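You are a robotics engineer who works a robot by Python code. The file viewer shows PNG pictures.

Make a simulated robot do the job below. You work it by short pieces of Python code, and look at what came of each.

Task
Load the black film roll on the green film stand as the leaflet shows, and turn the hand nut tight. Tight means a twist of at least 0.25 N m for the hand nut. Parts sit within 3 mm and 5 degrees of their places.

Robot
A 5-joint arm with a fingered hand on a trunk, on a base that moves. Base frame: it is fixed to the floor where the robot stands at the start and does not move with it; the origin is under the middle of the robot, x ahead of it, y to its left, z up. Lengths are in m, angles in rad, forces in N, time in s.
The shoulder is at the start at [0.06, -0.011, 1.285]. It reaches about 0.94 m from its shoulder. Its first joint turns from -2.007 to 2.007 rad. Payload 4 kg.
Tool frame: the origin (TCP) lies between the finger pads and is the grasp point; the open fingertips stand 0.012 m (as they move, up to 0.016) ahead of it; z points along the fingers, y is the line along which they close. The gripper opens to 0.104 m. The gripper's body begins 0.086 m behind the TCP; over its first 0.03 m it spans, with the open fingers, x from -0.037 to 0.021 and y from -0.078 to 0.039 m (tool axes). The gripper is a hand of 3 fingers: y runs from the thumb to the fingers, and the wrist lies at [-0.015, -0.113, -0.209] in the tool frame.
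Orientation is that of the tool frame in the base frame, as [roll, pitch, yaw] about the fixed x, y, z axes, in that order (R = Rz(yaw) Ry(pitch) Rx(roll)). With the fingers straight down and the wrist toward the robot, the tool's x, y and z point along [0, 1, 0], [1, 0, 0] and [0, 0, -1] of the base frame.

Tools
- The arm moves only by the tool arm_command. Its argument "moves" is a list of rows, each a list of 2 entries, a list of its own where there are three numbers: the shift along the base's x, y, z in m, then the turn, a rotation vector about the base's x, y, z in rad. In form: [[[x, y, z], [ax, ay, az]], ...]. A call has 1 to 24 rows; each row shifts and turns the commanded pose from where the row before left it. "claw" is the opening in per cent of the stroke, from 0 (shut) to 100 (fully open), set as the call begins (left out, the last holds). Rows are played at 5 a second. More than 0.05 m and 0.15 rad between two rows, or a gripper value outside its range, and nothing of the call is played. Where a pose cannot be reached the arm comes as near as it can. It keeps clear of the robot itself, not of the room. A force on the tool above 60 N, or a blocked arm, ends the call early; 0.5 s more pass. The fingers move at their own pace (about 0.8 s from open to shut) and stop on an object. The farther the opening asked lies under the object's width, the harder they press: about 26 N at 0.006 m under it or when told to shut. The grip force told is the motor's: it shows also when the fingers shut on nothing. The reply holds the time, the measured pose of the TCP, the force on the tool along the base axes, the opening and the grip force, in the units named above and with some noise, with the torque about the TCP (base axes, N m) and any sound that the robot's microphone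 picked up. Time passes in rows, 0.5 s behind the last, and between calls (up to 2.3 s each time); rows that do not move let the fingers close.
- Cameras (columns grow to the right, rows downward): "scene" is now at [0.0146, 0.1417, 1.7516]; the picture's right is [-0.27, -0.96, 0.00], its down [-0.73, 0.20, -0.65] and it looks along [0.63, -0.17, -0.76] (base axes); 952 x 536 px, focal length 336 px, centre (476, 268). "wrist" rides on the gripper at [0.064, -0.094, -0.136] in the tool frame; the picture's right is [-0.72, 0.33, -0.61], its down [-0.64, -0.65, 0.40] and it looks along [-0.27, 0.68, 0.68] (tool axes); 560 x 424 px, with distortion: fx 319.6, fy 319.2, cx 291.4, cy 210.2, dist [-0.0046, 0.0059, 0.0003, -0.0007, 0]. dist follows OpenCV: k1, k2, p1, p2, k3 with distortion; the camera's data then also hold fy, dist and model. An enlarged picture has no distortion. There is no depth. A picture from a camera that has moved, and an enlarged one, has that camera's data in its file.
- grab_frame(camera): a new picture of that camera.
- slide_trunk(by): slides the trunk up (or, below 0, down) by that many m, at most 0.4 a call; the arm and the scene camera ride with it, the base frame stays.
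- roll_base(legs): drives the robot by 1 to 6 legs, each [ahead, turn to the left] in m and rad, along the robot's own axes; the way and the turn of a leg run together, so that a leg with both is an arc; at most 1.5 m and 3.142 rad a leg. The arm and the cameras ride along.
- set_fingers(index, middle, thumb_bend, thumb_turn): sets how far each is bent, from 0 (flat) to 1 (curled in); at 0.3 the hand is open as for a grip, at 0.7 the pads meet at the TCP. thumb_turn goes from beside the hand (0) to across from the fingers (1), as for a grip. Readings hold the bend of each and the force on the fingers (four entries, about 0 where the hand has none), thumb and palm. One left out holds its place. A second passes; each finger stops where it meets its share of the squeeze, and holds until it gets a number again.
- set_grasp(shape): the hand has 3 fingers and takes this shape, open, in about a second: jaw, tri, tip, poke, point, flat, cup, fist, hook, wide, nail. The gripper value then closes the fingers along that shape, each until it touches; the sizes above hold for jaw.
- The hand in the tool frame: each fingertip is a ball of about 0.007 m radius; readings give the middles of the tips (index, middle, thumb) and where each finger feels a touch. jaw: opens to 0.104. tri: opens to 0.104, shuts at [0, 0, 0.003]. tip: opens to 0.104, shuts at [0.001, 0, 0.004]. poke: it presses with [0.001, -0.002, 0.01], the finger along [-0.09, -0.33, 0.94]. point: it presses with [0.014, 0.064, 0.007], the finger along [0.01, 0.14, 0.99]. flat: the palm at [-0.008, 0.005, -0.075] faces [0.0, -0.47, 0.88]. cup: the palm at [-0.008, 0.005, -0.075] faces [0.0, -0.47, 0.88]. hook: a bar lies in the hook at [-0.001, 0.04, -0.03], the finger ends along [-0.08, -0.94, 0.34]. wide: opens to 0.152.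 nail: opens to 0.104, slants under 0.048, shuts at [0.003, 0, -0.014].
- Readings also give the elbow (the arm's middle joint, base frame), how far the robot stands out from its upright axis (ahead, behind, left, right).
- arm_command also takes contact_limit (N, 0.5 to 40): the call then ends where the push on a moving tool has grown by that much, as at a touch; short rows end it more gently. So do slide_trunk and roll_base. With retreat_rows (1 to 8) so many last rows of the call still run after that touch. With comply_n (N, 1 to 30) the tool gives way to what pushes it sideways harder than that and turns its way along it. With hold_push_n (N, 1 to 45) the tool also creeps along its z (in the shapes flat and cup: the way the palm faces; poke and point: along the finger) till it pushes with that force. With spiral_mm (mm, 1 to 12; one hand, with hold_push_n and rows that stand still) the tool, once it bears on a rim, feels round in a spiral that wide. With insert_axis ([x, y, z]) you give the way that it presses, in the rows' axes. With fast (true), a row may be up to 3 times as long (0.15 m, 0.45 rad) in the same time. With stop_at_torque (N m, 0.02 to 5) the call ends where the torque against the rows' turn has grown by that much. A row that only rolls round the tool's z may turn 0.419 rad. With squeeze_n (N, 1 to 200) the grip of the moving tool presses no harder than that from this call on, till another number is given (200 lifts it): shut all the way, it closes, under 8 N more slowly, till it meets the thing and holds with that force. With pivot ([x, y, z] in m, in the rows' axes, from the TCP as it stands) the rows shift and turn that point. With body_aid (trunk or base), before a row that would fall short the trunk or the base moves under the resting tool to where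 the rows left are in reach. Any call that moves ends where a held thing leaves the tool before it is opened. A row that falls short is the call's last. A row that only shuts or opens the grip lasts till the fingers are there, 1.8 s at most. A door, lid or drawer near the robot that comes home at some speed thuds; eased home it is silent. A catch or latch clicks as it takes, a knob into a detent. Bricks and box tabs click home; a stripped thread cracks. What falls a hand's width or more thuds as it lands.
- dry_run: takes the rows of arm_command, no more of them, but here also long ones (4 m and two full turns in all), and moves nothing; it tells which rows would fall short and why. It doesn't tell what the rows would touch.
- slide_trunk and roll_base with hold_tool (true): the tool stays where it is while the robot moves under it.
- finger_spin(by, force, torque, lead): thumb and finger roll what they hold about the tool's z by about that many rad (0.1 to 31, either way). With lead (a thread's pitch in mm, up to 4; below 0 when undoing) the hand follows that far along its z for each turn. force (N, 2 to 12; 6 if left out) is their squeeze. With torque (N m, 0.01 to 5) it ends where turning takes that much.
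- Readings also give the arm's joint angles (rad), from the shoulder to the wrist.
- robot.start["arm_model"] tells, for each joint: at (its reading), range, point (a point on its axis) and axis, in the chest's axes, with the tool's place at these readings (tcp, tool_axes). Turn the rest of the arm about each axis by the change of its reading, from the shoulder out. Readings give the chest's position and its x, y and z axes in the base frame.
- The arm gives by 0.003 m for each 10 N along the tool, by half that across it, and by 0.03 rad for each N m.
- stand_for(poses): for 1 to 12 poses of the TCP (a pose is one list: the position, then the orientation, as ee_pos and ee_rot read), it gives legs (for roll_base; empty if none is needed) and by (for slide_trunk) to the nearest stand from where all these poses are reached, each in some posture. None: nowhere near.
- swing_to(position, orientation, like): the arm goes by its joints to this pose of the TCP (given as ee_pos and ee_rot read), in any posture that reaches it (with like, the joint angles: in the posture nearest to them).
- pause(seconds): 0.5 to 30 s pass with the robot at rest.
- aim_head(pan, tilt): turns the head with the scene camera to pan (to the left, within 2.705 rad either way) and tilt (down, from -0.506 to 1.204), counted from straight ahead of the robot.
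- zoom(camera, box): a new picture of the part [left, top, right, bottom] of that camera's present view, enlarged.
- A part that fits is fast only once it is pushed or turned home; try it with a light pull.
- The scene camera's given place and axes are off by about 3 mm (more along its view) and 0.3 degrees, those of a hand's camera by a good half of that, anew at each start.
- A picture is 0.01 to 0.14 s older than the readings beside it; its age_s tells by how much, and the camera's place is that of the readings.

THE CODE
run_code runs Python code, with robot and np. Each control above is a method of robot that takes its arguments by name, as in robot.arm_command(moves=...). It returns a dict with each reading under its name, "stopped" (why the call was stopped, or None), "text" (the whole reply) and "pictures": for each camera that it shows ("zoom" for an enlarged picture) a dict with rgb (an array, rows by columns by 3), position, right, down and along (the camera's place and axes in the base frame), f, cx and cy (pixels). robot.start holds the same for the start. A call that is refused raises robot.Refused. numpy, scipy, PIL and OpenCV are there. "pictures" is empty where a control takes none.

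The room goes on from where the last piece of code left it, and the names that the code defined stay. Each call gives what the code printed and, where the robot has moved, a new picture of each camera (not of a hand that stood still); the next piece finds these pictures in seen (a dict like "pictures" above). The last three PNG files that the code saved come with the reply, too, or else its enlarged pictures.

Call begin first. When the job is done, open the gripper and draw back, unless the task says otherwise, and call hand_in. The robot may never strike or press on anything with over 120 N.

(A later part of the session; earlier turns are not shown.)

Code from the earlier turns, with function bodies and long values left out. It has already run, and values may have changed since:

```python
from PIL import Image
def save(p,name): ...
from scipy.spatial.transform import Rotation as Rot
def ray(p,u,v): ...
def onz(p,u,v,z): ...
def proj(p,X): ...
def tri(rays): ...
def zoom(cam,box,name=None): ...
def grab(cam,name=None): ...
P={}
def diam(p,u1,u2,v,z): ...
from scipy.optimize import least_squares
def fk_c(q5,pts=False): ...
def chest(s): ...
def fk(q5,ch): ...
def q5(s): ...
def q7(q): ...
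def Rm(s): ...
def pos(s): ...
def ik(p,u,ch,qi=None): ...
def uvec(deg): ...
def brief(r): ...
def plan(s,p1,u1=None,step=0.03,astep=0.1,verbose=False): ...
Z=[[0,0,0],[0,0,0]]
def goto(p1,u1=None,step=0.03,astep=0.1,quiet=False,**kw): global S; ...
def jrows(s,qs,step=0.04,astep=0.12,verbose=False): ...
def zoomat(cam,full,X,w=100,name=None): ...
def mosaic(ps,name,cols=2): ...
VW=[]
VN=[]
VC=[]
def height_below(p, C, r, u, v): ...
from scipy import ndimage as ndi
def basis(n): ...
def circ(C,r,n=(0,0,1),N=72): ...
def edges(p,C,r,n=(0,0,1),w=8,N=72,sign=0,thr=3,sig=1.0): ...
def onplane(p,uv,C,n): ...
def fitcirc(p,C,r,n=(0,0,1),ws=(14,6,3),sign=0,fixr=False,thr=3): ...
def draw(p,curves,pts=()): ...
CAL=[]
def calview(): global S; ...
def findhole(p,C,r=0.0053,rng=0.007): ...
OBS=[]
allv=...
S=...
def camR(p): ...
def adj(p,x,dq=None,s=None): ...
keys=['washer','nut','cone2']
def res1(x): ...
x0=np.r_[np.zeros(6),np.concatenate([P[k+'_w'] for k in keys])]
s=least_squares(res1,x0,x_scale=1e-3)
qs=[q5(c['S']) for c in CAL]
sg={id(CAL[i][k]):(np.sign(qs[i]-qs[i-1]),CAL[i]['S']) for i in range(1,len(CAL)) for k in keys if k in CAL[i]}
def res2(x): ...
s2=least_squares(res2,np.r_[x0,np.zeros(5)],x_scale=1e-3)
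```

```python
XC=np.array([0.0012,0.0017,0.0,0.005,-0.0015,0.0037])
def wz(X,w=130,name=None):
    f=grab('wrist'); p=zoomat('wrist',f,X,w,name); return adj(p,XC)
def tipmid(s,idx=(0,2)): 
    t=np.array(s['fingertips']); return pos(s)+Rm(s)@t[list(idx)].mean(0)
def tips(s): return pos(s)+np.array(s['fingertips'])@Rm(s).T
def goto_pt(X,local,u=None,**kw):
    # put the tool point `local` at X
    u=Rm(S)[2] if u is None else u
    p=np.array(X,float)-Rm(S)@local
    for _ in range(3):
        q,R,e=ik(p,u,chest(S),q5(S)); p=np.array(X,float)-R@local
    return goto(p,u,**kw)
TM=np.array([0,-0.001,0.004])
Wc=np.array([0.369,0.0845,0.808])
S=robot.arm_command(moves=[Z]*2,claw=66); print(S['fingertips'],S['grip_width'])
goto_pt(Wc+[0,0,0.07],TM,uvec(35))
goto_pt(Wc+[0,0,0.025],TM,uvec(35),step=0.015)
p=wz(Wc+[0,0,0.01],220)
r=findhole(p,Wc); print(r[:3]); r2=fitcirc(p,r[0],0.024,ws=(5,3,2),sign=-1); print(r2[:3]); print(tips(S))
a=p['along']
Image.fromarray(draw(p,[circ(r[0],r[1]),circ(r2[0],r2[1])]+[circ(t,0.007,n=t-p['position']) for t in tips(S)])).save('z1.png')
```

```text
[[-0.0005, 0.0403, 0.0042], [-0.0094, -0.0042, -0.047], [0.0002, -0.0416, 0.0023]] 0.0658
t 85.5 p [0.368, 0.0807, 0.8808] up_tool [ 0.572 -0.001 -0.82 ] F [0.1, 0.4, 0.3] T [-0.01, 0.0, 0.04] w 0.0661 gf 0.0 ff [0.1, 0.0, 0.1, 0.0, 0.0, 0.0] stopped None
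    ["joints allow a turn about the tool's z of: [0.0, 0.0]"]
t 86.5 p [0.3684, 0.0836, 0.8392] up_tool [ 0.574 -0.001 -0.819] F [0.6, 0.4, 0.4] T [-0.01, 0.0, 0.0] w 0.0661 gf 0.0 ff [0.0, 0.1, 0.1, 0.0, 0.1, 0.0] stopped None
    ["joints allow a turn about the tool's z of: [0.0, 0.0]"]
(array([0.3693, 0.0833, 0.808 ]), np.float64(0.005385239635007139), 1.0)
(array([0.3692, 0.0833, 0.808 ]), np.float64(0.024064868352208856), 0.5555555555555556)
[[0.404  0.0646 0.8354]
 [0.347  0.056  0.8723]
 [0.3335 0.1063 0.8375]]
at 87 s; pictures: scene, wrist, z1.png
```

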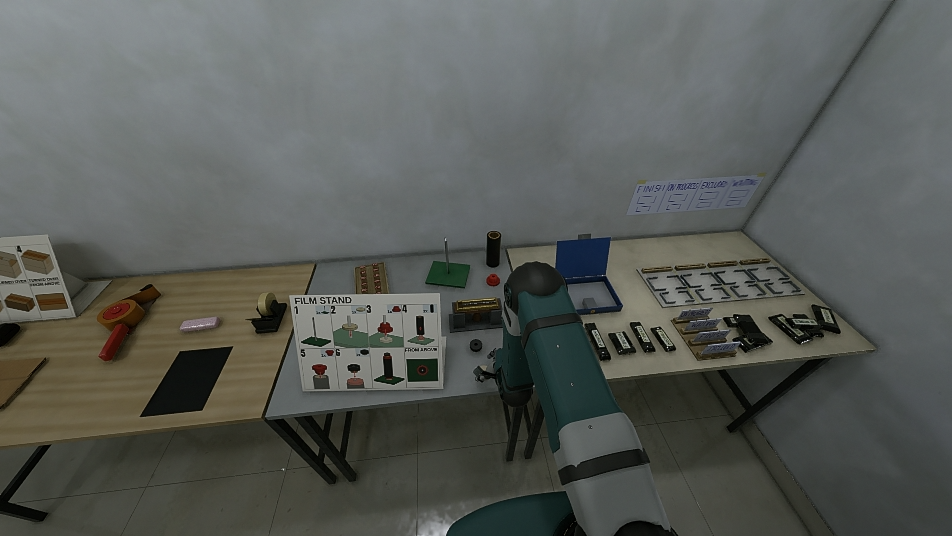

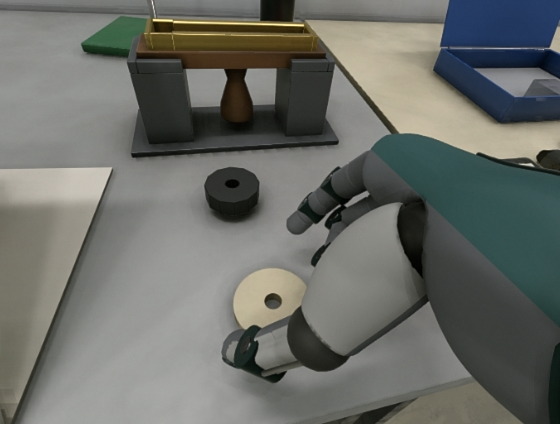

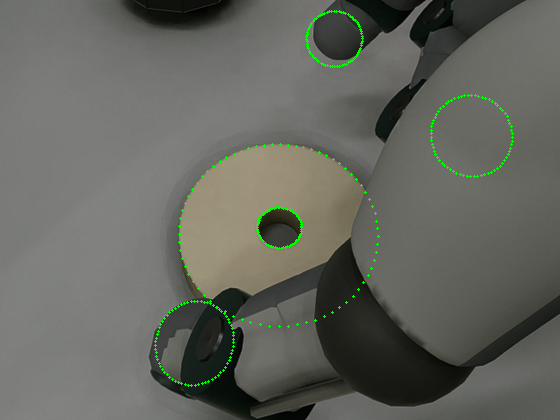

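```python
Wc=np.array([0.3693,0.0833,0.808])
S=robot.arm_command(moves=[Z]*2,claw=60); print(S['fingertips'],S['grip_width'])
goto_pt(Wc+[0,0,0.008],TM,uvec(35),step=0.005,contact_limit=3); print(tips(S))
S=robot.arm_command(moves=[[[0,0,-0.001],[0,0,0]]]*16,contact_limit=2); brief(S); print(tips(S),S['fingertips'])
p=wz(Wc,200)
r=findhole(p,Wc,rng=0.003); print(r[:3])
Image.fromarray(draw(p,[circ(r[0],r[1])]+[circ(t,0.007,n=t-p['position']) for t in tips(S)[[0,2]]])).save('z1.png')
```

```text
[[-0.0002, 0.0382, 0.0038], [-0.0094, -0.0042, -0.047], [-0.0001, -0.0387, 0.0029]] 0.0597
t 88.7 p [0.3688, 0.0804, 0.8182] up_tool [ 0.573 -0.    -0.82 ] F [-0.1, 0.3, -1.4] T [0.02, -0.02, -0.05] w 0.0601 gf 0.1 ff [0.1, 0.0, 0.0, 0.0, 0.0, 0.1] stopped None
    ["joints allow a turn about the tool's z of: [0.0, 0.0]"]
[[0.4025 0.0623 0.815 ]
 [0.3472 0.053  0.8513]
 [0.3366 0.1019 0.8158]]
t 91.0 p [0.3678, 0.0798, 0.8126] up_tool [ 0.571 -0.    -0.821] F [0.2, 0.4, 0.8] T [-0.02, -0.02, 0.0] w 0.0602 gf 0.1 ff [0.3, 0.0, 0.1, 0.0, 0.4, 0.0] stopped stopped in row 9: the force on the tool changed by as much as was asked; the commanded pose now lies on the row's line, as far along as the tool got
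    ['touch: [[-0.0052, 0.0409, 0.0109], -, [-0.0054, -0.0423, 0.011]]', "joints allow a turn about the tool's z of: [0.0, 0.0]", "stopped in row 9: the force on the tool changed by as much as was asked; the commanded pose now lies on the row's line, as far along as the tool got"]
[[0.4015 0.0617 0.8093]
 [0.3463 0.0524 0.8458]
 [0.3358 0.102  0.8107]] [[-0.0002, 0.0382, 0.0038], [-0.0094, -0.0042, -0.047], [0.0009, -0.0389, 0.003]]
(array([0.3674, 0.0845, 0.808 ]), np.float64(0.005340798757884142), 1.0)
at 91 s; pictures: scene, wrist, z1.png
```

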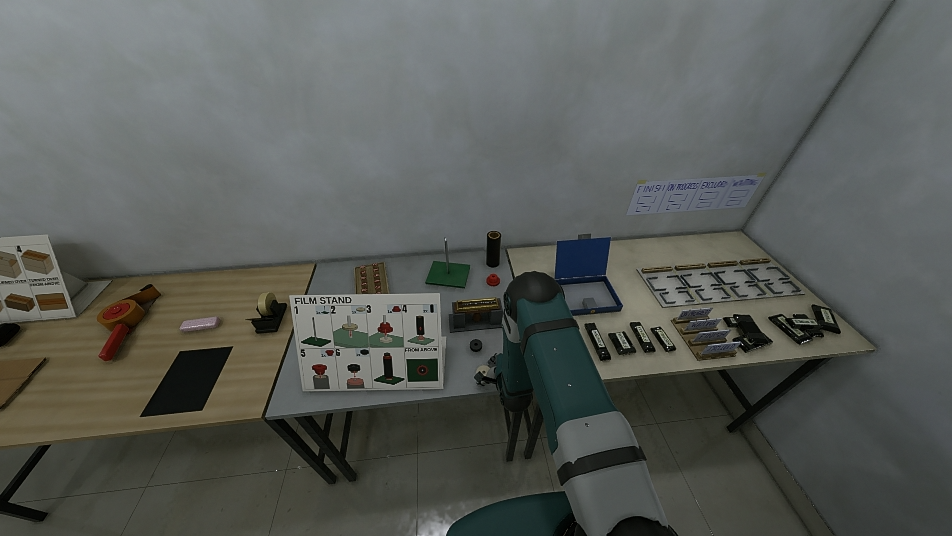

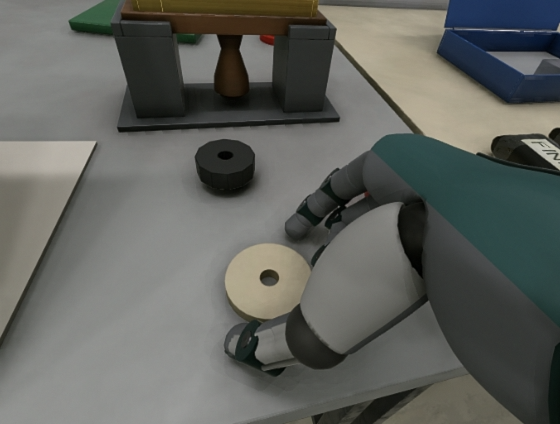

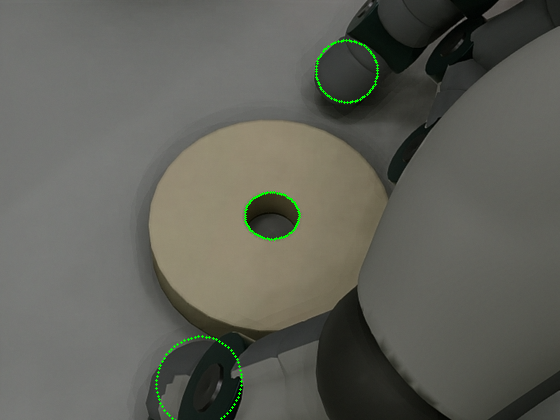

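```python
def sh(dx,dy,dz,n=1): return [[[dx/n,dy/n,dz/n],[0,0,0]]]*n
S=robot.arm_command(moves=sh(0,0,0.002)+sh(-0.001,0.002,0)); brief(S)
S=robot.arm_command(moves=sh(0,0,-0.005,10),contact_limit=2); brief(S)
S=robot.arm_command(moves=[Z]*4,claw=0,squeeze_n=7); brief(S); print(tips(S),S['fingertips'])
p=wz(Wc,200)
r=findhole(p,Wc,rng=0.004); print(r[:3])
Image.fromarray(draw(p,[circ(r[0],r[1])]+[circ(t,0.007,n=t-p['position']) for t in tips(S)[[0,2]]])).save('z1.png')
```

```text
t 91.6 p [0.3677, 0.0815, 0.814] up_tool [ 0.571 -0.002 -0.821] F [-0.4, 0.6, -0.3] T [-0.04, 0.0, 0.0] w 0.0602 gf 0.0 ff [0.0, 0.0, 0.0, 0.1, 0.0, 0.0] stopped None
    ["joints allow a turn about the tool's z of: [0.0, 0.0]"]
t 93.0 p [0.3683, 0.0813, 0.8118] up_tool [ 0.571 -0.002 -0.821] F [0.4, 0.1, 0.0] T [0.0, -0.02, -0.03] w 0.0602 gf 0.1 ff [0.2, 0.0, 0.0, 0.0, 0.2, 0.0] stopped stopped in row 5: the force on the tool changed by as much as was asked; the commanded pose now lies on the row's line, as far along as the tool got
    ["joints allow a turn about the tool's z of: [0.0, 0.0]", "stopped in row 5: the force on the tool changed by as much as was asked; the commanded pose now lies on the row's line, as far along as the tool got"]
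t 94.3 p [0.3683, 0.0813, 0.8122] up_tool [ 0.571 -0.002 -0.821] F [-0.6, -0.1, 0.8] T [-0.02, 0.03, 0.0] w 0.0433 gf 6.9 ff [3.2, 0.0, 0.0, 0.0, 3.3, 0.1] stopped None
    ['mean force: [0.07, 0.13, 0.96]', 'touch: [[0.0, 0.0218, 0.0058], -, [-0.0025, -0.0258, 0.0046]]', "joints allow a turn about the tool's z of: [0.0, 0.0]"]
[[0.3921 0.0695 0.8091]
 [0.3471 0.0538 0.8468]
 [0.3431 0.1003 0.8099]] [[0.0, 0.0265, 0.0037], [-0.0085, -0.0041, -0.0481], [0.0013, -0.0314, 0.0038]]
(array([0.366 , 0.0862, 0.808 ]), np.float64(0.0053571763746450285), 1.0)
at 94 s; pictures: scene, wrist, z1.png
```

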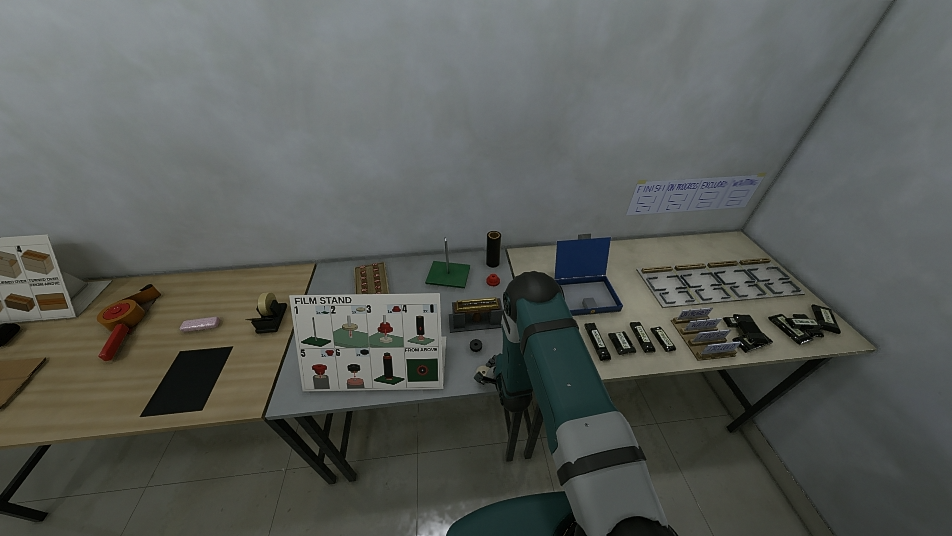

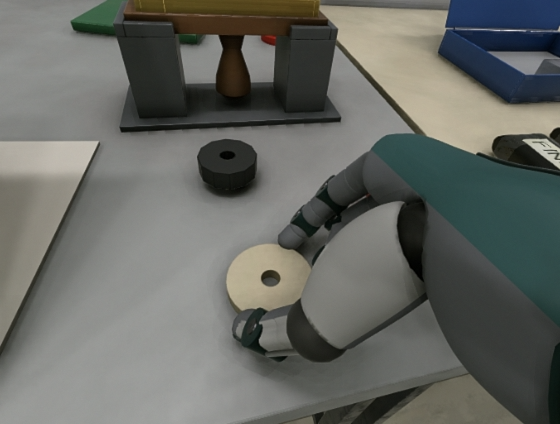

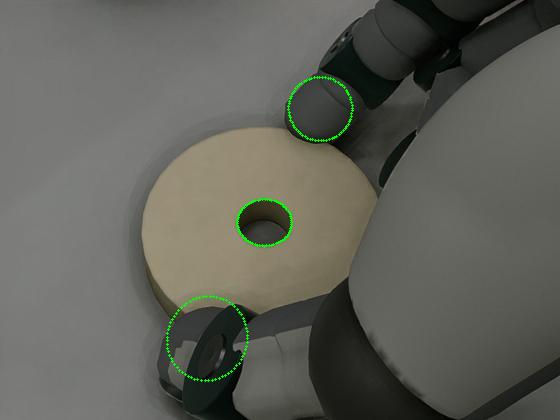

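```python
S=robot.arm_command(moves=[Z]*3,squeeze_n=12); brief(S); print(S['fingertips'])
S=robot.arm_command(moves=sh(0,0,0.006,4)+[Z]*2); brief(S); print(S['fingertips'])
p=wz(Wc+[0,0,0.006],200)
r=findhole(p,Wc+[0,0,0.006],rng=0.004); print(r[:3]); r2=fitcirc(p,r[0],0.024,ws=(5,3,2),sign=-1); print(r2[:3])
Image.fromarray(draw(p,[circ(r[0],r[1]),circ(r2[0],r2[1])])).save('z1.png')
S=robot.pause(seconds=3); brief(S); print(S['fingertips'])
```

```text
t 95.2 p [0.3679, 0.0814, 0.8127] up_tool [ 0.573  0.    -0.82 ] F [0.0, 1.1, 4.3] T [0.02, -0.02, 0.02] w 0.0399 gf 12.0 ff [10.7, 0.1, 0.0, 0.0, 9.9, 0.1] stopped None
    ['mean force: [-0.21, 0.16, 2.71]', 'touch: [[-0.0011, 0.0227, 0.0061], -, [-0.0023, -0.0255, 0.0047]]', "joints allow a turn about the tool's z of: [0.0, 0.0]"]
[[-0.0002, 0.0263, 0.0034], [-0.009, -0.0041, -0.0566], [0.0008, -0.029, 0.0032]]
t 96.7 p [0.3682, 0.0808, 0.8178] up_tool [ 0.573 -0.001 -0.82 ] F [0.3, 0.3, -0.9] T [-0.03, 0.0, 0.03] w 0.033 gf 5.3 ff [4.1, 0.1, 0.0, 0.0, 5.0, 0.1] stopped None
    ['mean force: [0.0, -0.12, 0.25]', 'touch: [[-0.0008, 0.0185, 0.0072], -, [-0.0053, -0.0279, 0.011]]', "joints allow a turn about the tool's z of: [0.0, 0.0]"]
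[[0.0008, 0.0224, 0.0043], [-0.0086, -0.0037, -0.0572], [0.0003, -0.0268, 0.0028]]
Traceback (most recent call last):
  File "code20", line 4, in <module>
    r=findhole(p,Wc+[0,0,0.006],rng=0.004); print(r[:3]); r2=fitcirc(p,r[0],0.024,ws=(5,3,2),sign=-1); print(r2[:3])
                                                  ~^^^^
TypeError: 'NoneType' object is not subscriptable
at 97 s; pictures: scene, wrist, 178_zoom.png
```

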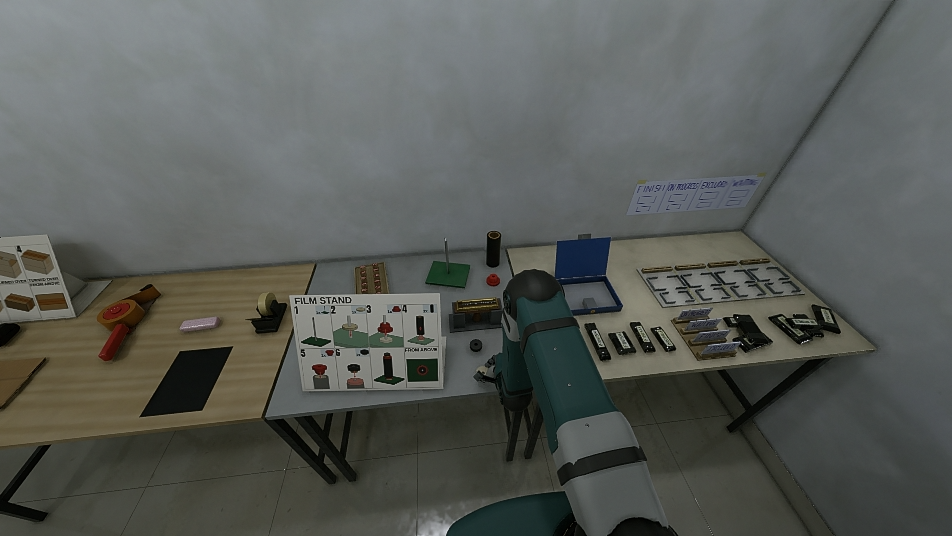

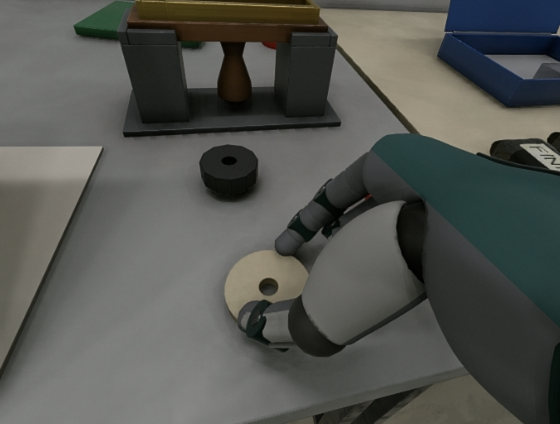

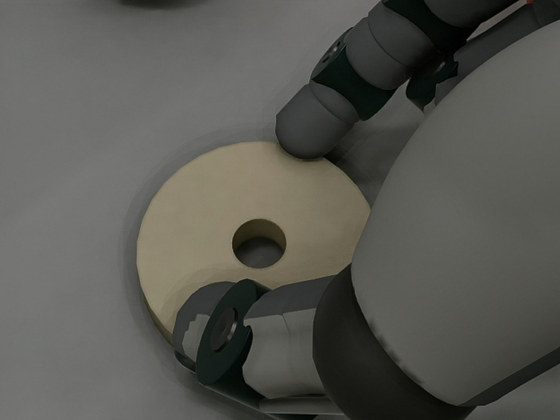

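```python
S=robot.arm_command(moves=[Z]*3,claw=62); brief(S)
goto(pos(S)+[0,0,0.06],uvec(35),step=0.015)
S=robot.set_grasp(shape='nail')
ims=[]
for c in (66,56,48,42,30,15):
    S=robot.arm_command(moves=[Z]*3,claw=c); print(c,S['bend'],S['fingertips'],S['grip_width'])
    ims.append(zoom('wrist',[170,185,450,397]))
mosaic(ims,'z1.png',3)
```

```text
t 98.5 p [0.3682, 0.0807, 0.8178] up_tool [ 0.573 -0.001 -0.82 ] F [0.7, -0.8, 0.2] T [-0.02, 0.02, 0.03] w 0.066 gf 0.1 ff [0.1, 0.0, 0.0, 0.1, 0.1, 0.0] stopped None
    ['mean force: [-0.12, -0.17, 0.09]', "joints allow a turn about the tool's z of: [0.0, 0.0]"]
t 99.8 p [0.3656, 0.0806, 0.8778] up_tool [ 0.571 -0.001 -0.821] F [-0.5, 0.5, -0.3] T [-0.03, 0.0, 0.0] w 0.066 gf 0.0 ff [0.0, 0.0, 0.1, 0.1, 0.0, 0.0] stopped None
    ["joints allow a turn about the tool's z of: [0.0, 0.0]"]
66 [0.45, 0.93, 0.43, 1.0] [[0.0, 0.0405, 0.0013], [-0.0089, -0.0031, -0.0462], [-0.0013, -0.0412, 0.0006]] 0.0695
56 [0.52, 0.93, 0.38, 1.0] [[-0.0003, 0.0359, -0.0061], [-0.0089, -0.0031, -0.0462], [0.0001, -0.0377, -0.0067]] 0.0585
48 [0.59, 0.93, 0.38, 1.0] [[0.0017, 0.0303, -0.0134], [-0.0086, -0.0037, -0.0478], [-0.0007, -0.0323, -0.0124]] 0.0498
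42 [0.62, 0.93, 0.4, 1.0] [[0.001, 0.029, -0.0137], [-0.009, -0.0039, -0.0468], [0.0015, -0.0296, -0.0158]] 0.0439
30 [0.7, 0.93, 0.5, 1.0] [[0.0023, 0.0221, -0.0139], [-0.009, -0.0039, -0.0468], [0.0022, -0.0235, -0.0151]] 0.031
15 [0.73, 0.93, 0.5, 1.0] [[0.0025, 0.0151, -0.0139], [-0.009, -0.0039, -0.0468], [0.0017, -0.0162, -0.015]] 0.0162
at 109 s; pictures: scene, wrist, z1.png
```

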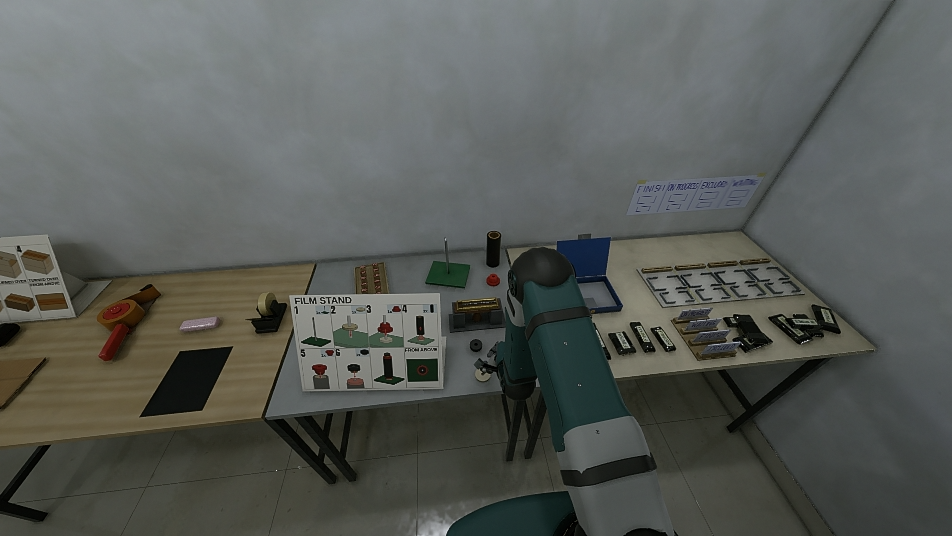

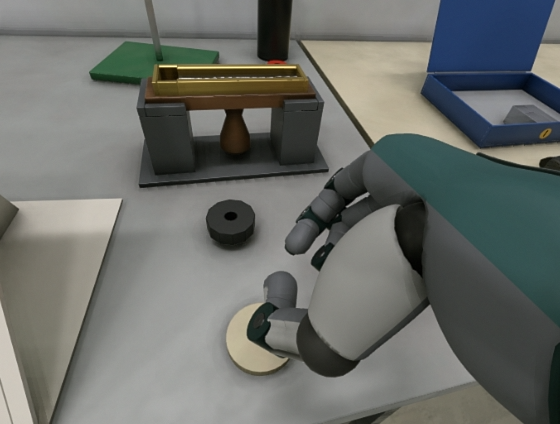

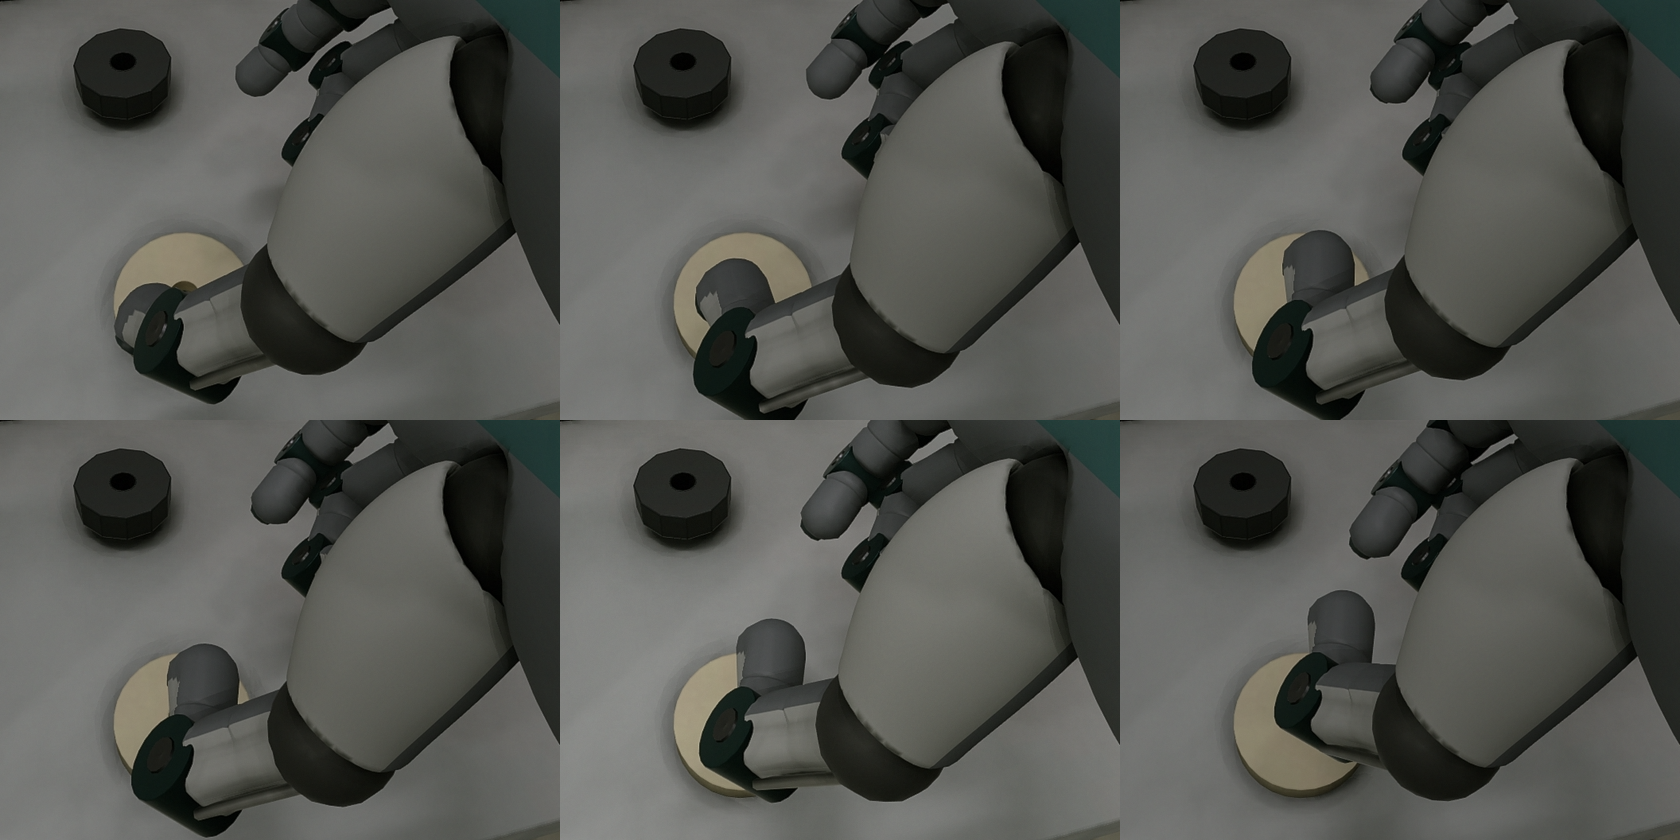

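```python
S=robot.arm_command(moves=[Z]*3,claw=52); print(S['fingertips'],S['grip_width'])
TM=np.array(S['fingertips'])[[0,2]].mean(0)
goto_pt(Wc+[0,0,0.02],TM,uvec(35),step=0.015)
p=wz(Wc,200)
r=findhole(p,Wc,rng=0.007); print(r[:3]); r2=fitcirc(p,r[0],0.024,ws=(5,3,2),sign=-1); print(r2[:3]); print(tips(S),tipmid(S))
Image.fromarray(draw(p,[circ(r[0],r[1])]+[circ(t,0.007,n=t-p['position']) for t in tips(S)[[0,2]]])).save('z1.png')
```

```text
[[0.0002, 0.0342, -0.0102], [-0.009, -0.0039, -0.0468], [-0.0003, -0.0351, -0.0109]] 0.0539
t 111.1 p [0.375, 0.0904, 0.8184] up_tool [ 0.577 -0.001 -0.817] F [0.1, 0.0, 0.0] T [0.01, 0.05, -0.03] w 0.0539 gf 0.0 ff [0.1, 0.0, 0.0, 0.0, 0.1, 0.0] stopped None
    ["joints allow a turn about the tool's z of: [0.0, 0.0]"]
(array([0.3611, 0.0885, 0.808 ]), np.float64(0.005360175580585295), 1.0)
(array([0.361 , 0.0885, 0.808 ]), np.float64(0.023900993289567917), 0.5555555555555556)
[[0.4016 0.0681 0.8268]
 [0.3542 0.0628 0.8514]
 [0.3415 0.1026 0.8272]] [0.3715 0.0853 0.827 ]
at 111 s; pictures: scene, wrist, z1.png
```

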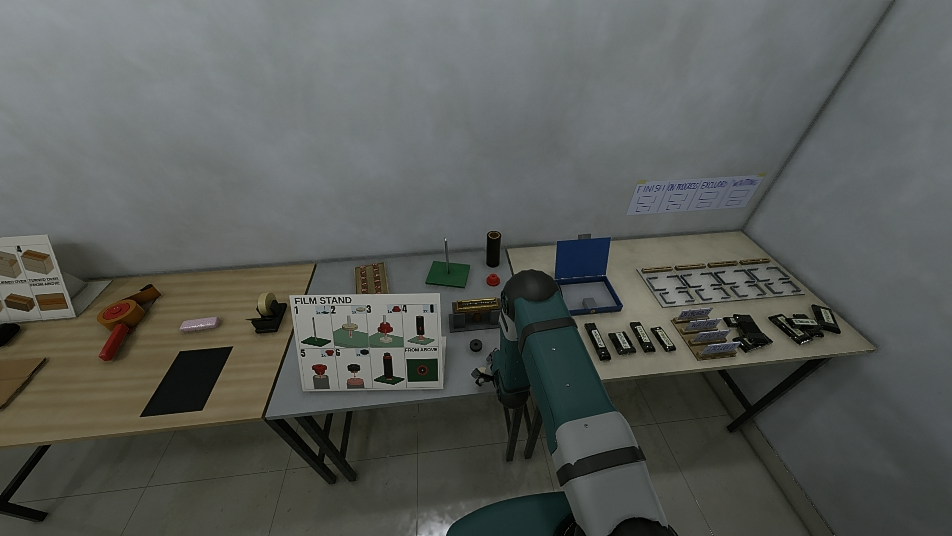

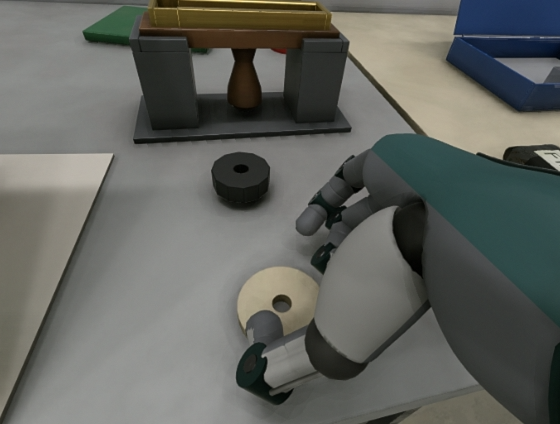

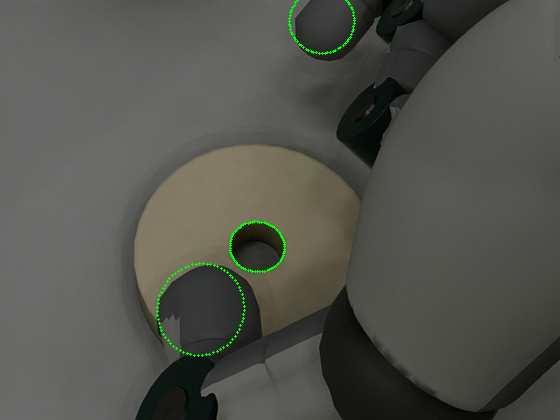

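```python
def shift(d,n=None,**kw):
    global S
    d=np.array(d,float)
    S=goto(pos(S)+d,kw.pop('u',UC),step=(np.linalg.norm(d)/n+1e-9 if n else 0.01),**kw); return S
UC=uvec(35)
Wc=r[0].copy()
for dz in (0.016,0.011):
    d=Wc+[0,0,dz]-tipmid(S); shift(d,quiet=True)
    p=wz(Wc,200); r=findhole(p,Wc,rng=0.004); Wc=r[0].copy(); print(Wc,tipmid(S))
d=Wc-tipmid(S); d[2]=0; shift(d,quiet=True)
S=robot.arm_command(moves=sh(0,0,-0.016,20),contact_limit=2); brief(S); print(tips(S),S['fingertips'])
p=wz(Wc,200); r=findhole(p,Wc,rng=0.004); print(r[:3],tipmid(S))
Image.fromarray(draw(p,[circ(r[0],r[1])]+[circ(t,0.007,n=t-p['position']) for t in tips(S)[[0,2]]])).save('z1.png')
```

```text
[0.3614 0.0891 0.808 ] [0.3616 0.0869 0.8241]
[0.3644 0.0881 0.808 ] [0.36   0.0897 0.8203]
t 116.8 p [0.3671, 0.0941, 0.8017] up_tool [ 0.573 -0.    -0.82 ] F [0.1, -0.4, 2.4] T [0.03, 0.07, 0.03] w 0.0539 gf 0.0 ff [0.0, 0.1, 0.1, 0.0, 1.8, 0.1] stopped stopped in row 16: the force on the tool changed by as much as was asked; the commanded pose now lies on the row's line, as far along as the tool got
    ['touch: [-, -, [-0.0035, -0.031, -0.0014]]', "joints allow a turn about the tool's z of: [0.0, 0.0]", "stopped in row 16: the force on the tool changed by as much as was asked; the commanded pose now lies on the row's line, as far along as the tool got"]
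[[0.394  0.0722 0.8102]
 [0.3468 0.0664 0.8349]
 [0.3342 0.1059 0.81  ]] [[0.0002, 0.0342, -0.0102], [-0.009, -0.0039, -0.0468], [-0.0002, -0.0344, -0.0103]]
(array([0.3623, 0.0881, 0.808 ]), np.float64(0.005351738832648318), 1.0) [0.3641 0.0891 0.8101]
at 117 s; pictures: scene, wrist, z1.png
```

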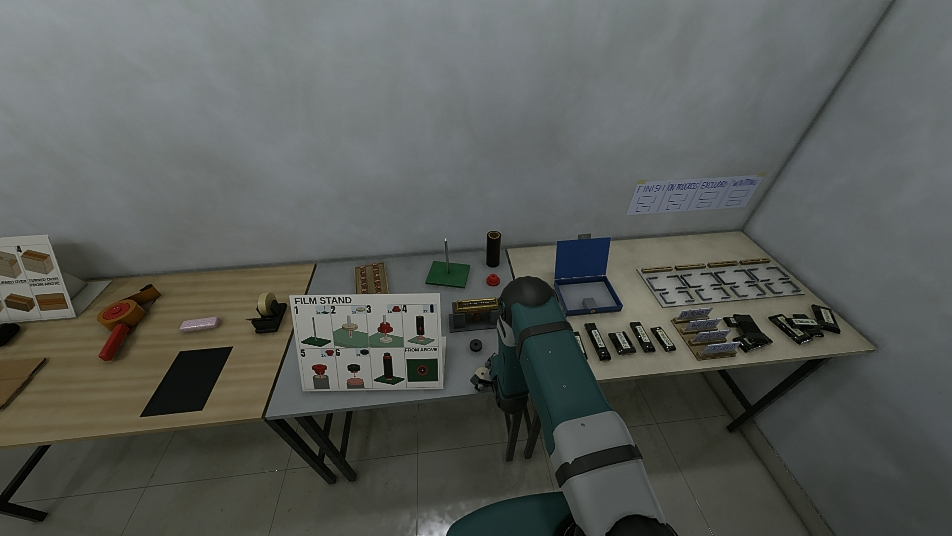

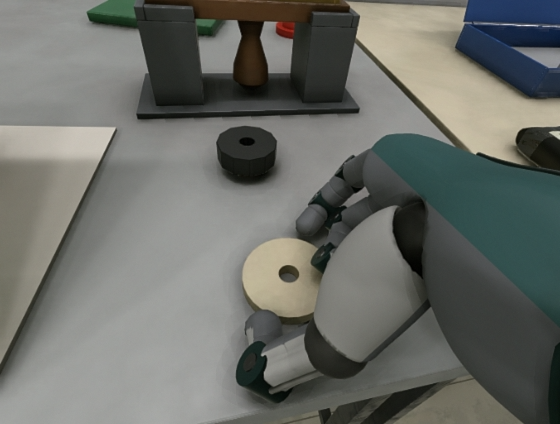

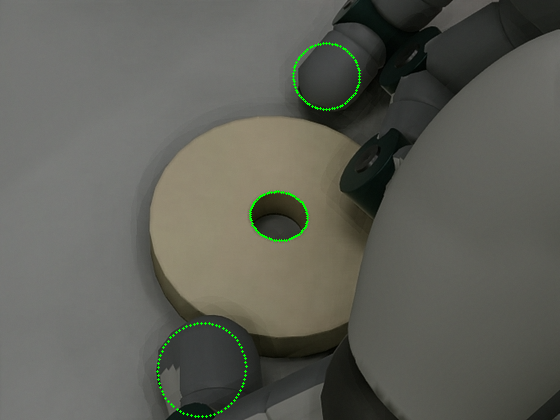

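```python
S=robot.arm_command(moves=sh(-0.001,0,0)+[Z]*2,claw=47,squeeze_n=5); brief(S); print(tips(S),S['fingertips'])
S=robot.arm_command(moves=sh(0,0,-0.008,12),contact_limit=3); brief(S); print(tips(S),S['fingertips'])
p=wz(Wc,200); r=findhole(p,Wc,rng=0.004); print(r[:3],tipmid(S))
Image.fromarray(draw(p,[circ(r[0],r[1])]+[circ(t,0.007,n=t-p['position']) for t in tips(S)[[0,2]]])).save('z1.png')
```

```text
t 117.9 p [0.3674, 0.094, 0.8012] up_tool [ 0.573  0.001 -0.82 ] F [0.4, 0.5, -0.3] T [-0.01, 0.0, -0.02] w 0.0518 gf 4.9 ff [0.2, 0.1, 0.0, 0.0, 0.3, 0.0] stopped None
    ['mean force: [0.09, 0.26, 0.3]', 'touch: [-, -, [-0.002, -0.0238, -0.0103]]', "joints allow a turn about the tool's z of: [0.0, 0.0]"]
[[0.3896 0.0746 0.8123]
 [0.3461 0.0643 0.8375]
 [0.3379 0.1034 0.8094]] [[0.0015, 0.0289, -0.0124], [-0.009, -0.0037, -0.0506], [-0.0006, -0.0302, -0.0105]]
t 119.7 p [0.3675, 0.0935, 0.7989] up_tool [ 0.572  0.002 -0.82 ] F [-0.3, -0.6, 0.4] T [-0.01, -0.02, -0.02] w 0.0427 gf 2.4 ff [1.4, 0.0, 0.0, 0.0, 1.7, 0.0] stopped stopped in row 6: the force on the tool changed by as much as was asked; the commanded pose now lies on the row's line, as far along as the tool got
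    ['touch: [[-0.0006, 0.0235, -0.012], -, [-0.0001, -0.0228, -0.0139]]', "joints allow a turn about the tool's z of: [0.0, 0.0]", "stopped in row 6: the force on the tool changed by as much as was asked; the commanded pose now lies on the row's line, as far along as the tool got"]
[[0.3893 0.0731 0.8107]
 [0.3451 0.0618 0.8382]
 [0.3382 0.1021 0.811 ]] [[0.001, 0.0291, -0.0136], [-0.0092, -0.0037, -0.0544], [0.0012, -0.0297, -0.014]]
(array([0.3631, 0.0853, 0.808 ]), np.float64(0.0053584163644218525), 1.0) [0.3638 0.0876 0.8108]
at 120 s; pictures: scene, wrist, z1.png
```

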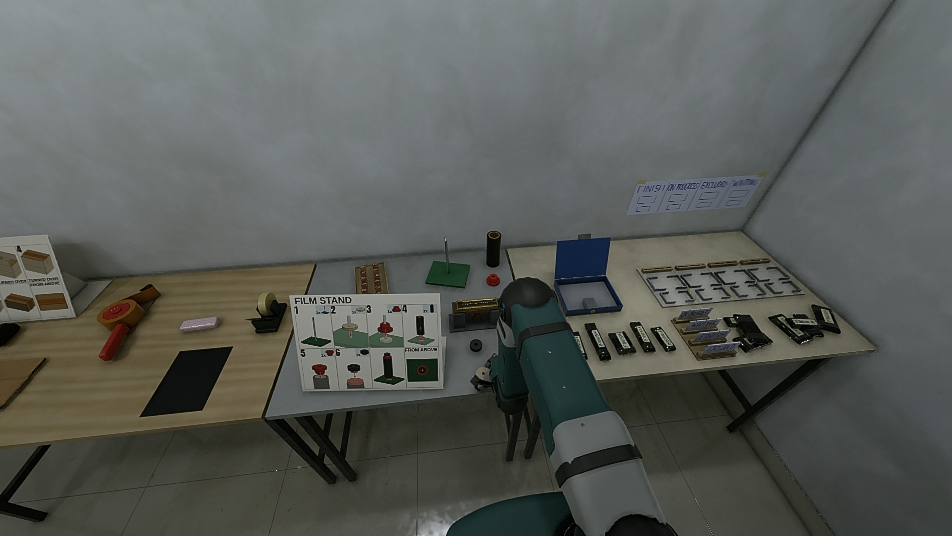

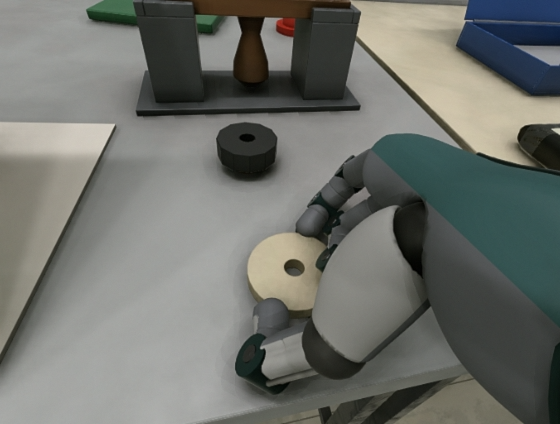

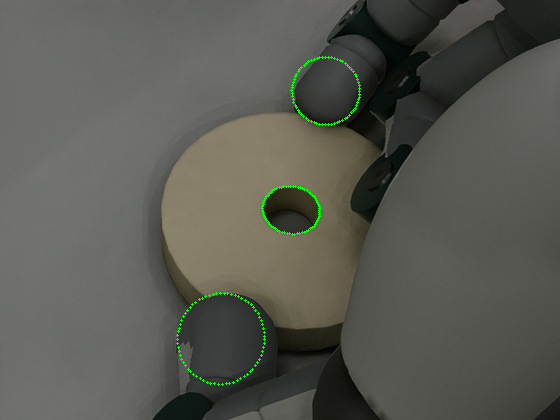

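```python
S=robot.arm_command(moves=sh(0,0,-0.002,4),claw=0,squeeze_n=5); brief(S); print(tips(S),S['fingertips'])
S=robot.arm_command(moves=[Z]*3); brief(S); print(tips(S),S['fingertips'])
S=robot.arm_command(moves=sh(0,0,0.007,7)+[Z]*2); brief(S); print(tips(S),S['fingertips'])
p=wz(Wc,200,'z1.png')
```

```text
t 120.7 p [0.367, 0.0918, 0.7976] up_tool [ 0.573  0.005 -0.82 ] F [0.2, 1.0, 2.2] T [-0.02, -0.04, -0.02] w 0.0422 gf 4.8 ff [4.5, 0.0, 0.0, 0.0, 4.6, 0.1] stopped None
    ['touch: [[0.0005, 0.0229, -0.0117], -, [-0.0003, -0.023, -0.0141]]', "joints allow a turn about the tool's z of: [0.0, 0.0]"]
[[0.3881 0.0713 0.8096]
 [0.3443 0.0588 0.8388]
 [0.3386 0.0991 0.8106]] [[0.0008, 0.0285, -0.0139], [-0.0091, -0.0031, -0.0566], [0.0011, -0.0282, -0.0152]]
t 121.3 p [0.367, 0.0917, 0.7976] up_tool [ 0.572  0.004 -0.82 ] F [0.1, 0.0, 1.5] T [-0.06, 0.01, 0.01] w 0.0422 gf 4.8 ff [4.6, 0.1, 0.0, 0.1, 4.5, 0.0] stopped None
    ['mean force: [-0.05, 0.38, 1.37]', 'touch: [[-0.0001, 0.0223, -0.0119], -, [0.0001, -0.0232, -0.0136]]', "joints allow a turn about the tool's z of: [0.0, 0.0]"]
[[0.3881 0.0712 0.8096]
 [0.3444 0.0587 0.8388]
 [0.3386 0.099  0.8106]] [[0.0008, 0.0285, -0.0139], [-0.0091, -0.0031, -0.0566], [0.0011, -0.0282, -0.0152]]
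t 123.2 p [0.3674, 0.0931, 0.8025] up_tool [ 0.574  0.003 -0.819] F [-0.3, -1.0, -0.4] T [-0.01, 0.01, 0.01] w 0.042 gf 5.3 ff [3.2, 0.0, 0.0, 0.0, 4.0, 0.1] stopped None
    ['mean force: [0.11, 0.05, -0.15]', 'touch: [[0.0002, 0.0233, -0.0111], -, [0.0002, -0.023, -0.0145]]', "joints allow a turn about the tool's z of: [0.0, 0.0]"]
[[0.3885 0.0726 0.8144]
 [0.3448 0.0601 0.8436]
 [0.339  0.1003 0.8155]] [[0.0008, 0.0285, -0.0139], [-0.0091, -0.0031, -0.0566], [0.0011, -0.0282, -0.0152]]
at 123 s; pictures: scene, wrist, z1.png
```

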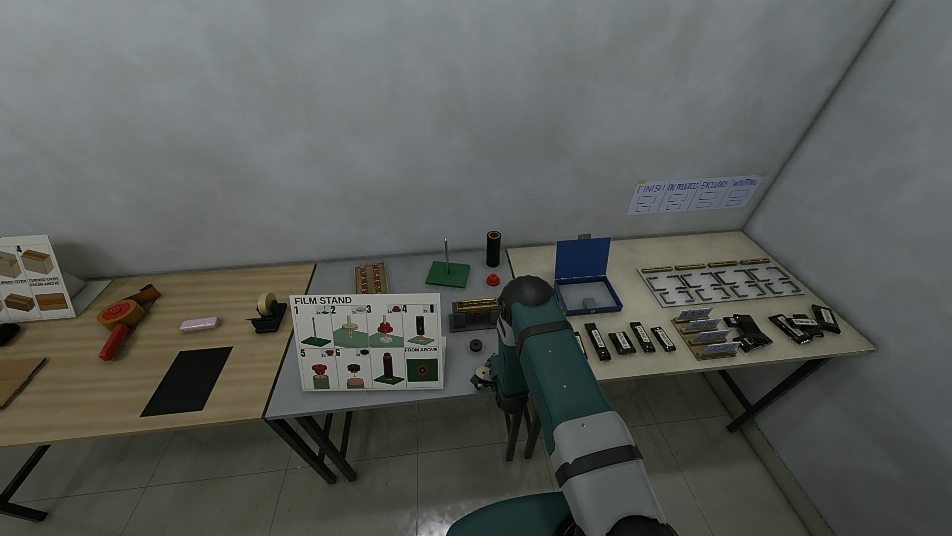

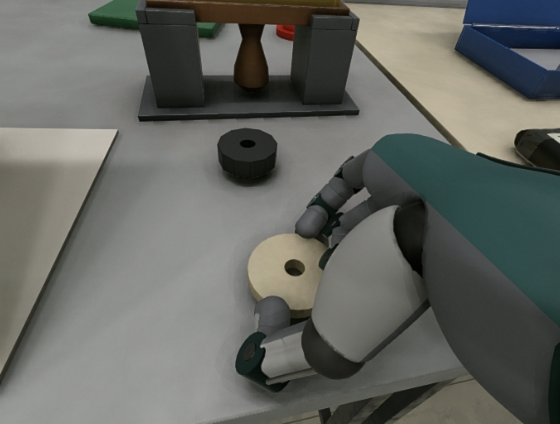

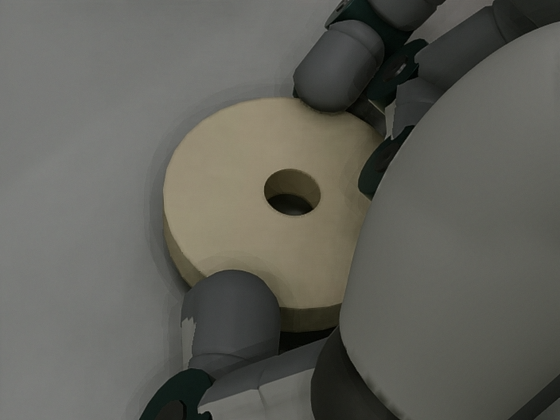

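```python
def fitdisc(p,C,n,ro,ri,free_n=True,ws=(8,4,2.5),so=-1,si=1,thr=3,mask=None):
    C=np.array(C,float); n=np.array(n,float)
    for w in ws:
        Eo=edges(p,C,ro,n,w,sign=so,N=120,thr=thr); Ei=edges(p,C,ri,n,w,sign=si,N=40,thr=thr)
        if mask is not None: Eo=Eo[mask(Eo)]
        Do=np.array([ray(p,*e)[1] for e in Eo]); Di=np.array([ray(p,*e)[1] for e in Ei]); o=np.array(p['position'])
        a,b,n=basis(n)
        def f(t):
            c=C+t[:3]; m=n+(a*t[3]+b*t[4])*10*free_n; m=m/np.linalg.norm(m); out=[]
            for D,r in ((Do,ro),(Di,ri)):
                if len(D)==0: continue
                X=o+D*(((c-o)@m)/(D@m))[:,None]; out.append((np.linalg.norm(X-c,axis=1)-r)*1000)
            return np.concatenate(out)
        s=least_squares(f,np.zeros(5),loss='cauchy',f_scale=0.08,x_scale=1e-3)
        C=C+s.x[:3]; n=n+(a*s.x[3]+b*s.x[4])*10*free_n; n/=np.linalg.norm(n)
    return C,n,int((np.abs(s.fun)<0.15).sum())
def inhand(C): return Rm(S).T@(C-pos(S))
C=tipmid(S)+[0,0,-0.002]
def look_washer(C,n=(0,0,1),name='z1.png'):
    p=wz(C,160); r=findhole(p,C,rng=0.004)
    C,n,k=fitdisc(p,r[0],n,0.024,0.00535)
    Image.fromarray(draw(p,[circ(C,0.024,n),circ(C,0.00535,n)])).save(name)
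    print('C',C,'n',n,k,'in hand',inhand(C),Rm(S).T@n); return C,n
C,n=look_washer(C)
S=robot.pause(seconds=15); brief(S); C,n=look_washer(C)
S=robot.arm_command(moves=(sh(0.0,0.01,0.004)+sh(0,-0.01,-0.004))*4+[Z]); brief(S); C,n=look_washer(C)
```

```text
C [0.3637 0.0853 0.8129] n [ 0.033  -0.02    0.9993] 99 in hand [-0.0011  0.0007 -0.0135] [ 0.5724  0.0416 -0.8189]
t 138.2 p [0.3675, 0.0931, 0.8025] up_tool [ 0.574  0.003 -0.819] F [-0.1, 0.0, -0.6] T [-0.02, 0.0, 0.0] w 0.042 gf 5.0 ff [3.2, 0.1, 0.1, 0.0, 4.0, 0.0] stopped None
    ['mean force: [-0.02, 0.0, -0.06]', 'touch: [[-0.0003, 0.0241, -0.0115], -, [0.0004, -0.0234, -0.0137]]']
C [0.3637 0.0853 0.8131] n [ 0.0352 -0.0185  0.9992] 103 in hand [-0.001   0.0006 -0.0136] [ 0.5743  0.0427 -0.8175]
t 140.4 p [0.3664, 0.0922, 0.8029] up_tool [ 0.572  0.001 -0.82 ] F [-0.5, 0.4, 0.5] T [-0.02, 0.02, 0.05] w 0.0416 gf 4.9 ff [3.9, 0.0, 0.1, 0.1, 3.8, 0.0] stopped None
    ['touch: [[-0.0029, 0.0242, -0.008], -, [-0.0017, -0.0231, -0.0116]]', "joints allow a turn about the tool's z of: [0.0, 0.0]"]
C [0.3625 0.0859 0.8119] n [ 0.0855 -0.0353  0.9957] 99 in hand [-0.001  -0.0002 -0.0116] [ 0.5791  0.0931 -0.8099]
at 140 s; pictures: scene, wrist, z1.png
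```

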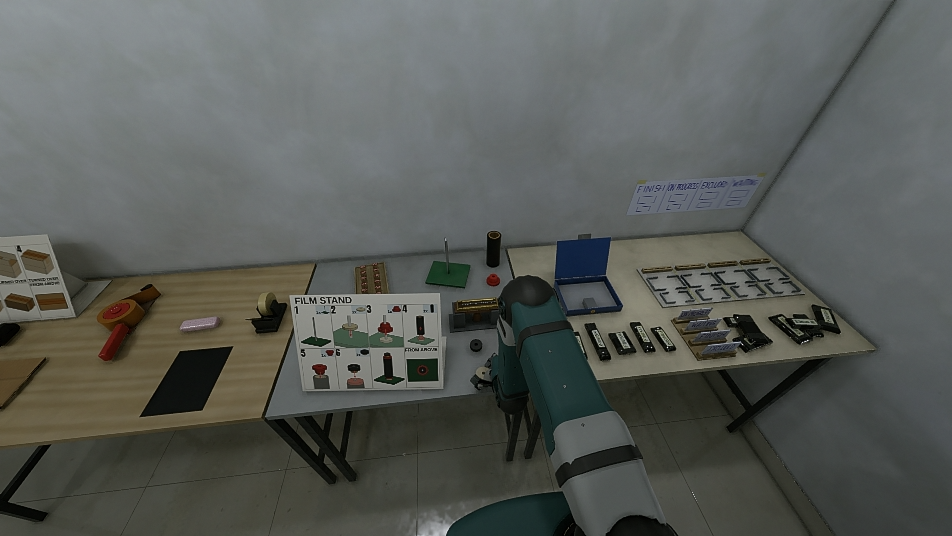

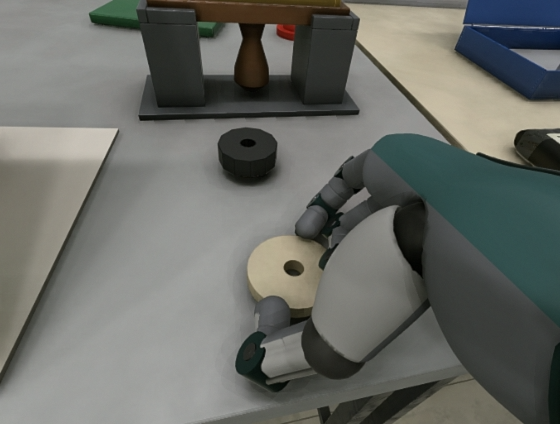

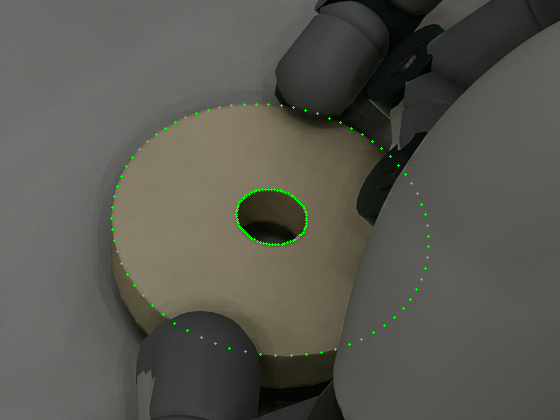

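```python
S=robot.arm_command(moves=sh(0,0,-0.008,12),contact_limit=3); brief(S); print(tips(S))
C,n=look_washer(tipmid(S)+[0,0,-0.002])
Nc=np.array([0.4635,0.1001,0.823])
p=wz(Nc,100); r=findhole(p,Nc); print(r[:3]); Nc=r[0].copy()
r2=fitcirc(p,Nc,0.0205,ws=(6,4)); print(r2[:3])
Image.fromarray(draw(p,[circ(Nc,0.0053),circ(Nc,0.021)])).save('z2.png')
```

```text
t 142.3 p [0.3683, 0.0921, 0.8001] up_tool [ 0.572  0.003 -0.82 ] F [-0.4, -0.3, 1.2] T [0.01, -0.02, 0.01] w 0.0416 gf 5.3 ff [4.6, 0.0, 0.0, 0.0, 3.9, 0.0] stopped stopped in row 7: the force on the tool changed by as much as was asked; the commanded pose now lies on the row's line, as far along as the tool got
    ['touch: [[-0.002, 0.0237, -0.0088], -, [-0.0009, -0.0231, -0.0128]]', "joints allow a turn about the tool's z of: [0.0, 0.0]", "stopped in row 7: the force on the tool changed by as much as was asked; the commanded pose now lies on the row's line, as far along as the tool got"]
[[0.3894 0.0717 0.812 ]
 [0.3458 0.0591 0.8413]
 [0.3399 0.0993 0.8131]]
C [0.3637 0.0855 0.8114] n [ 0.0738 -0.043   0.9963] 103 in hand [-0.0001 -0.0007 -0.0138] [ 0.5691  0.0883 -0.8175]
(array([0.4646, 0.1006, 0.823 ]), np.float64(0.005335088245908987), 1.0)
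(array([0.4647, 0.1006, 0.823 ]), np.float64(0.020735564969066738), 0.5416666666666666)
at 142 s; pictures: scene, wrist, z1.png, z2.png
```

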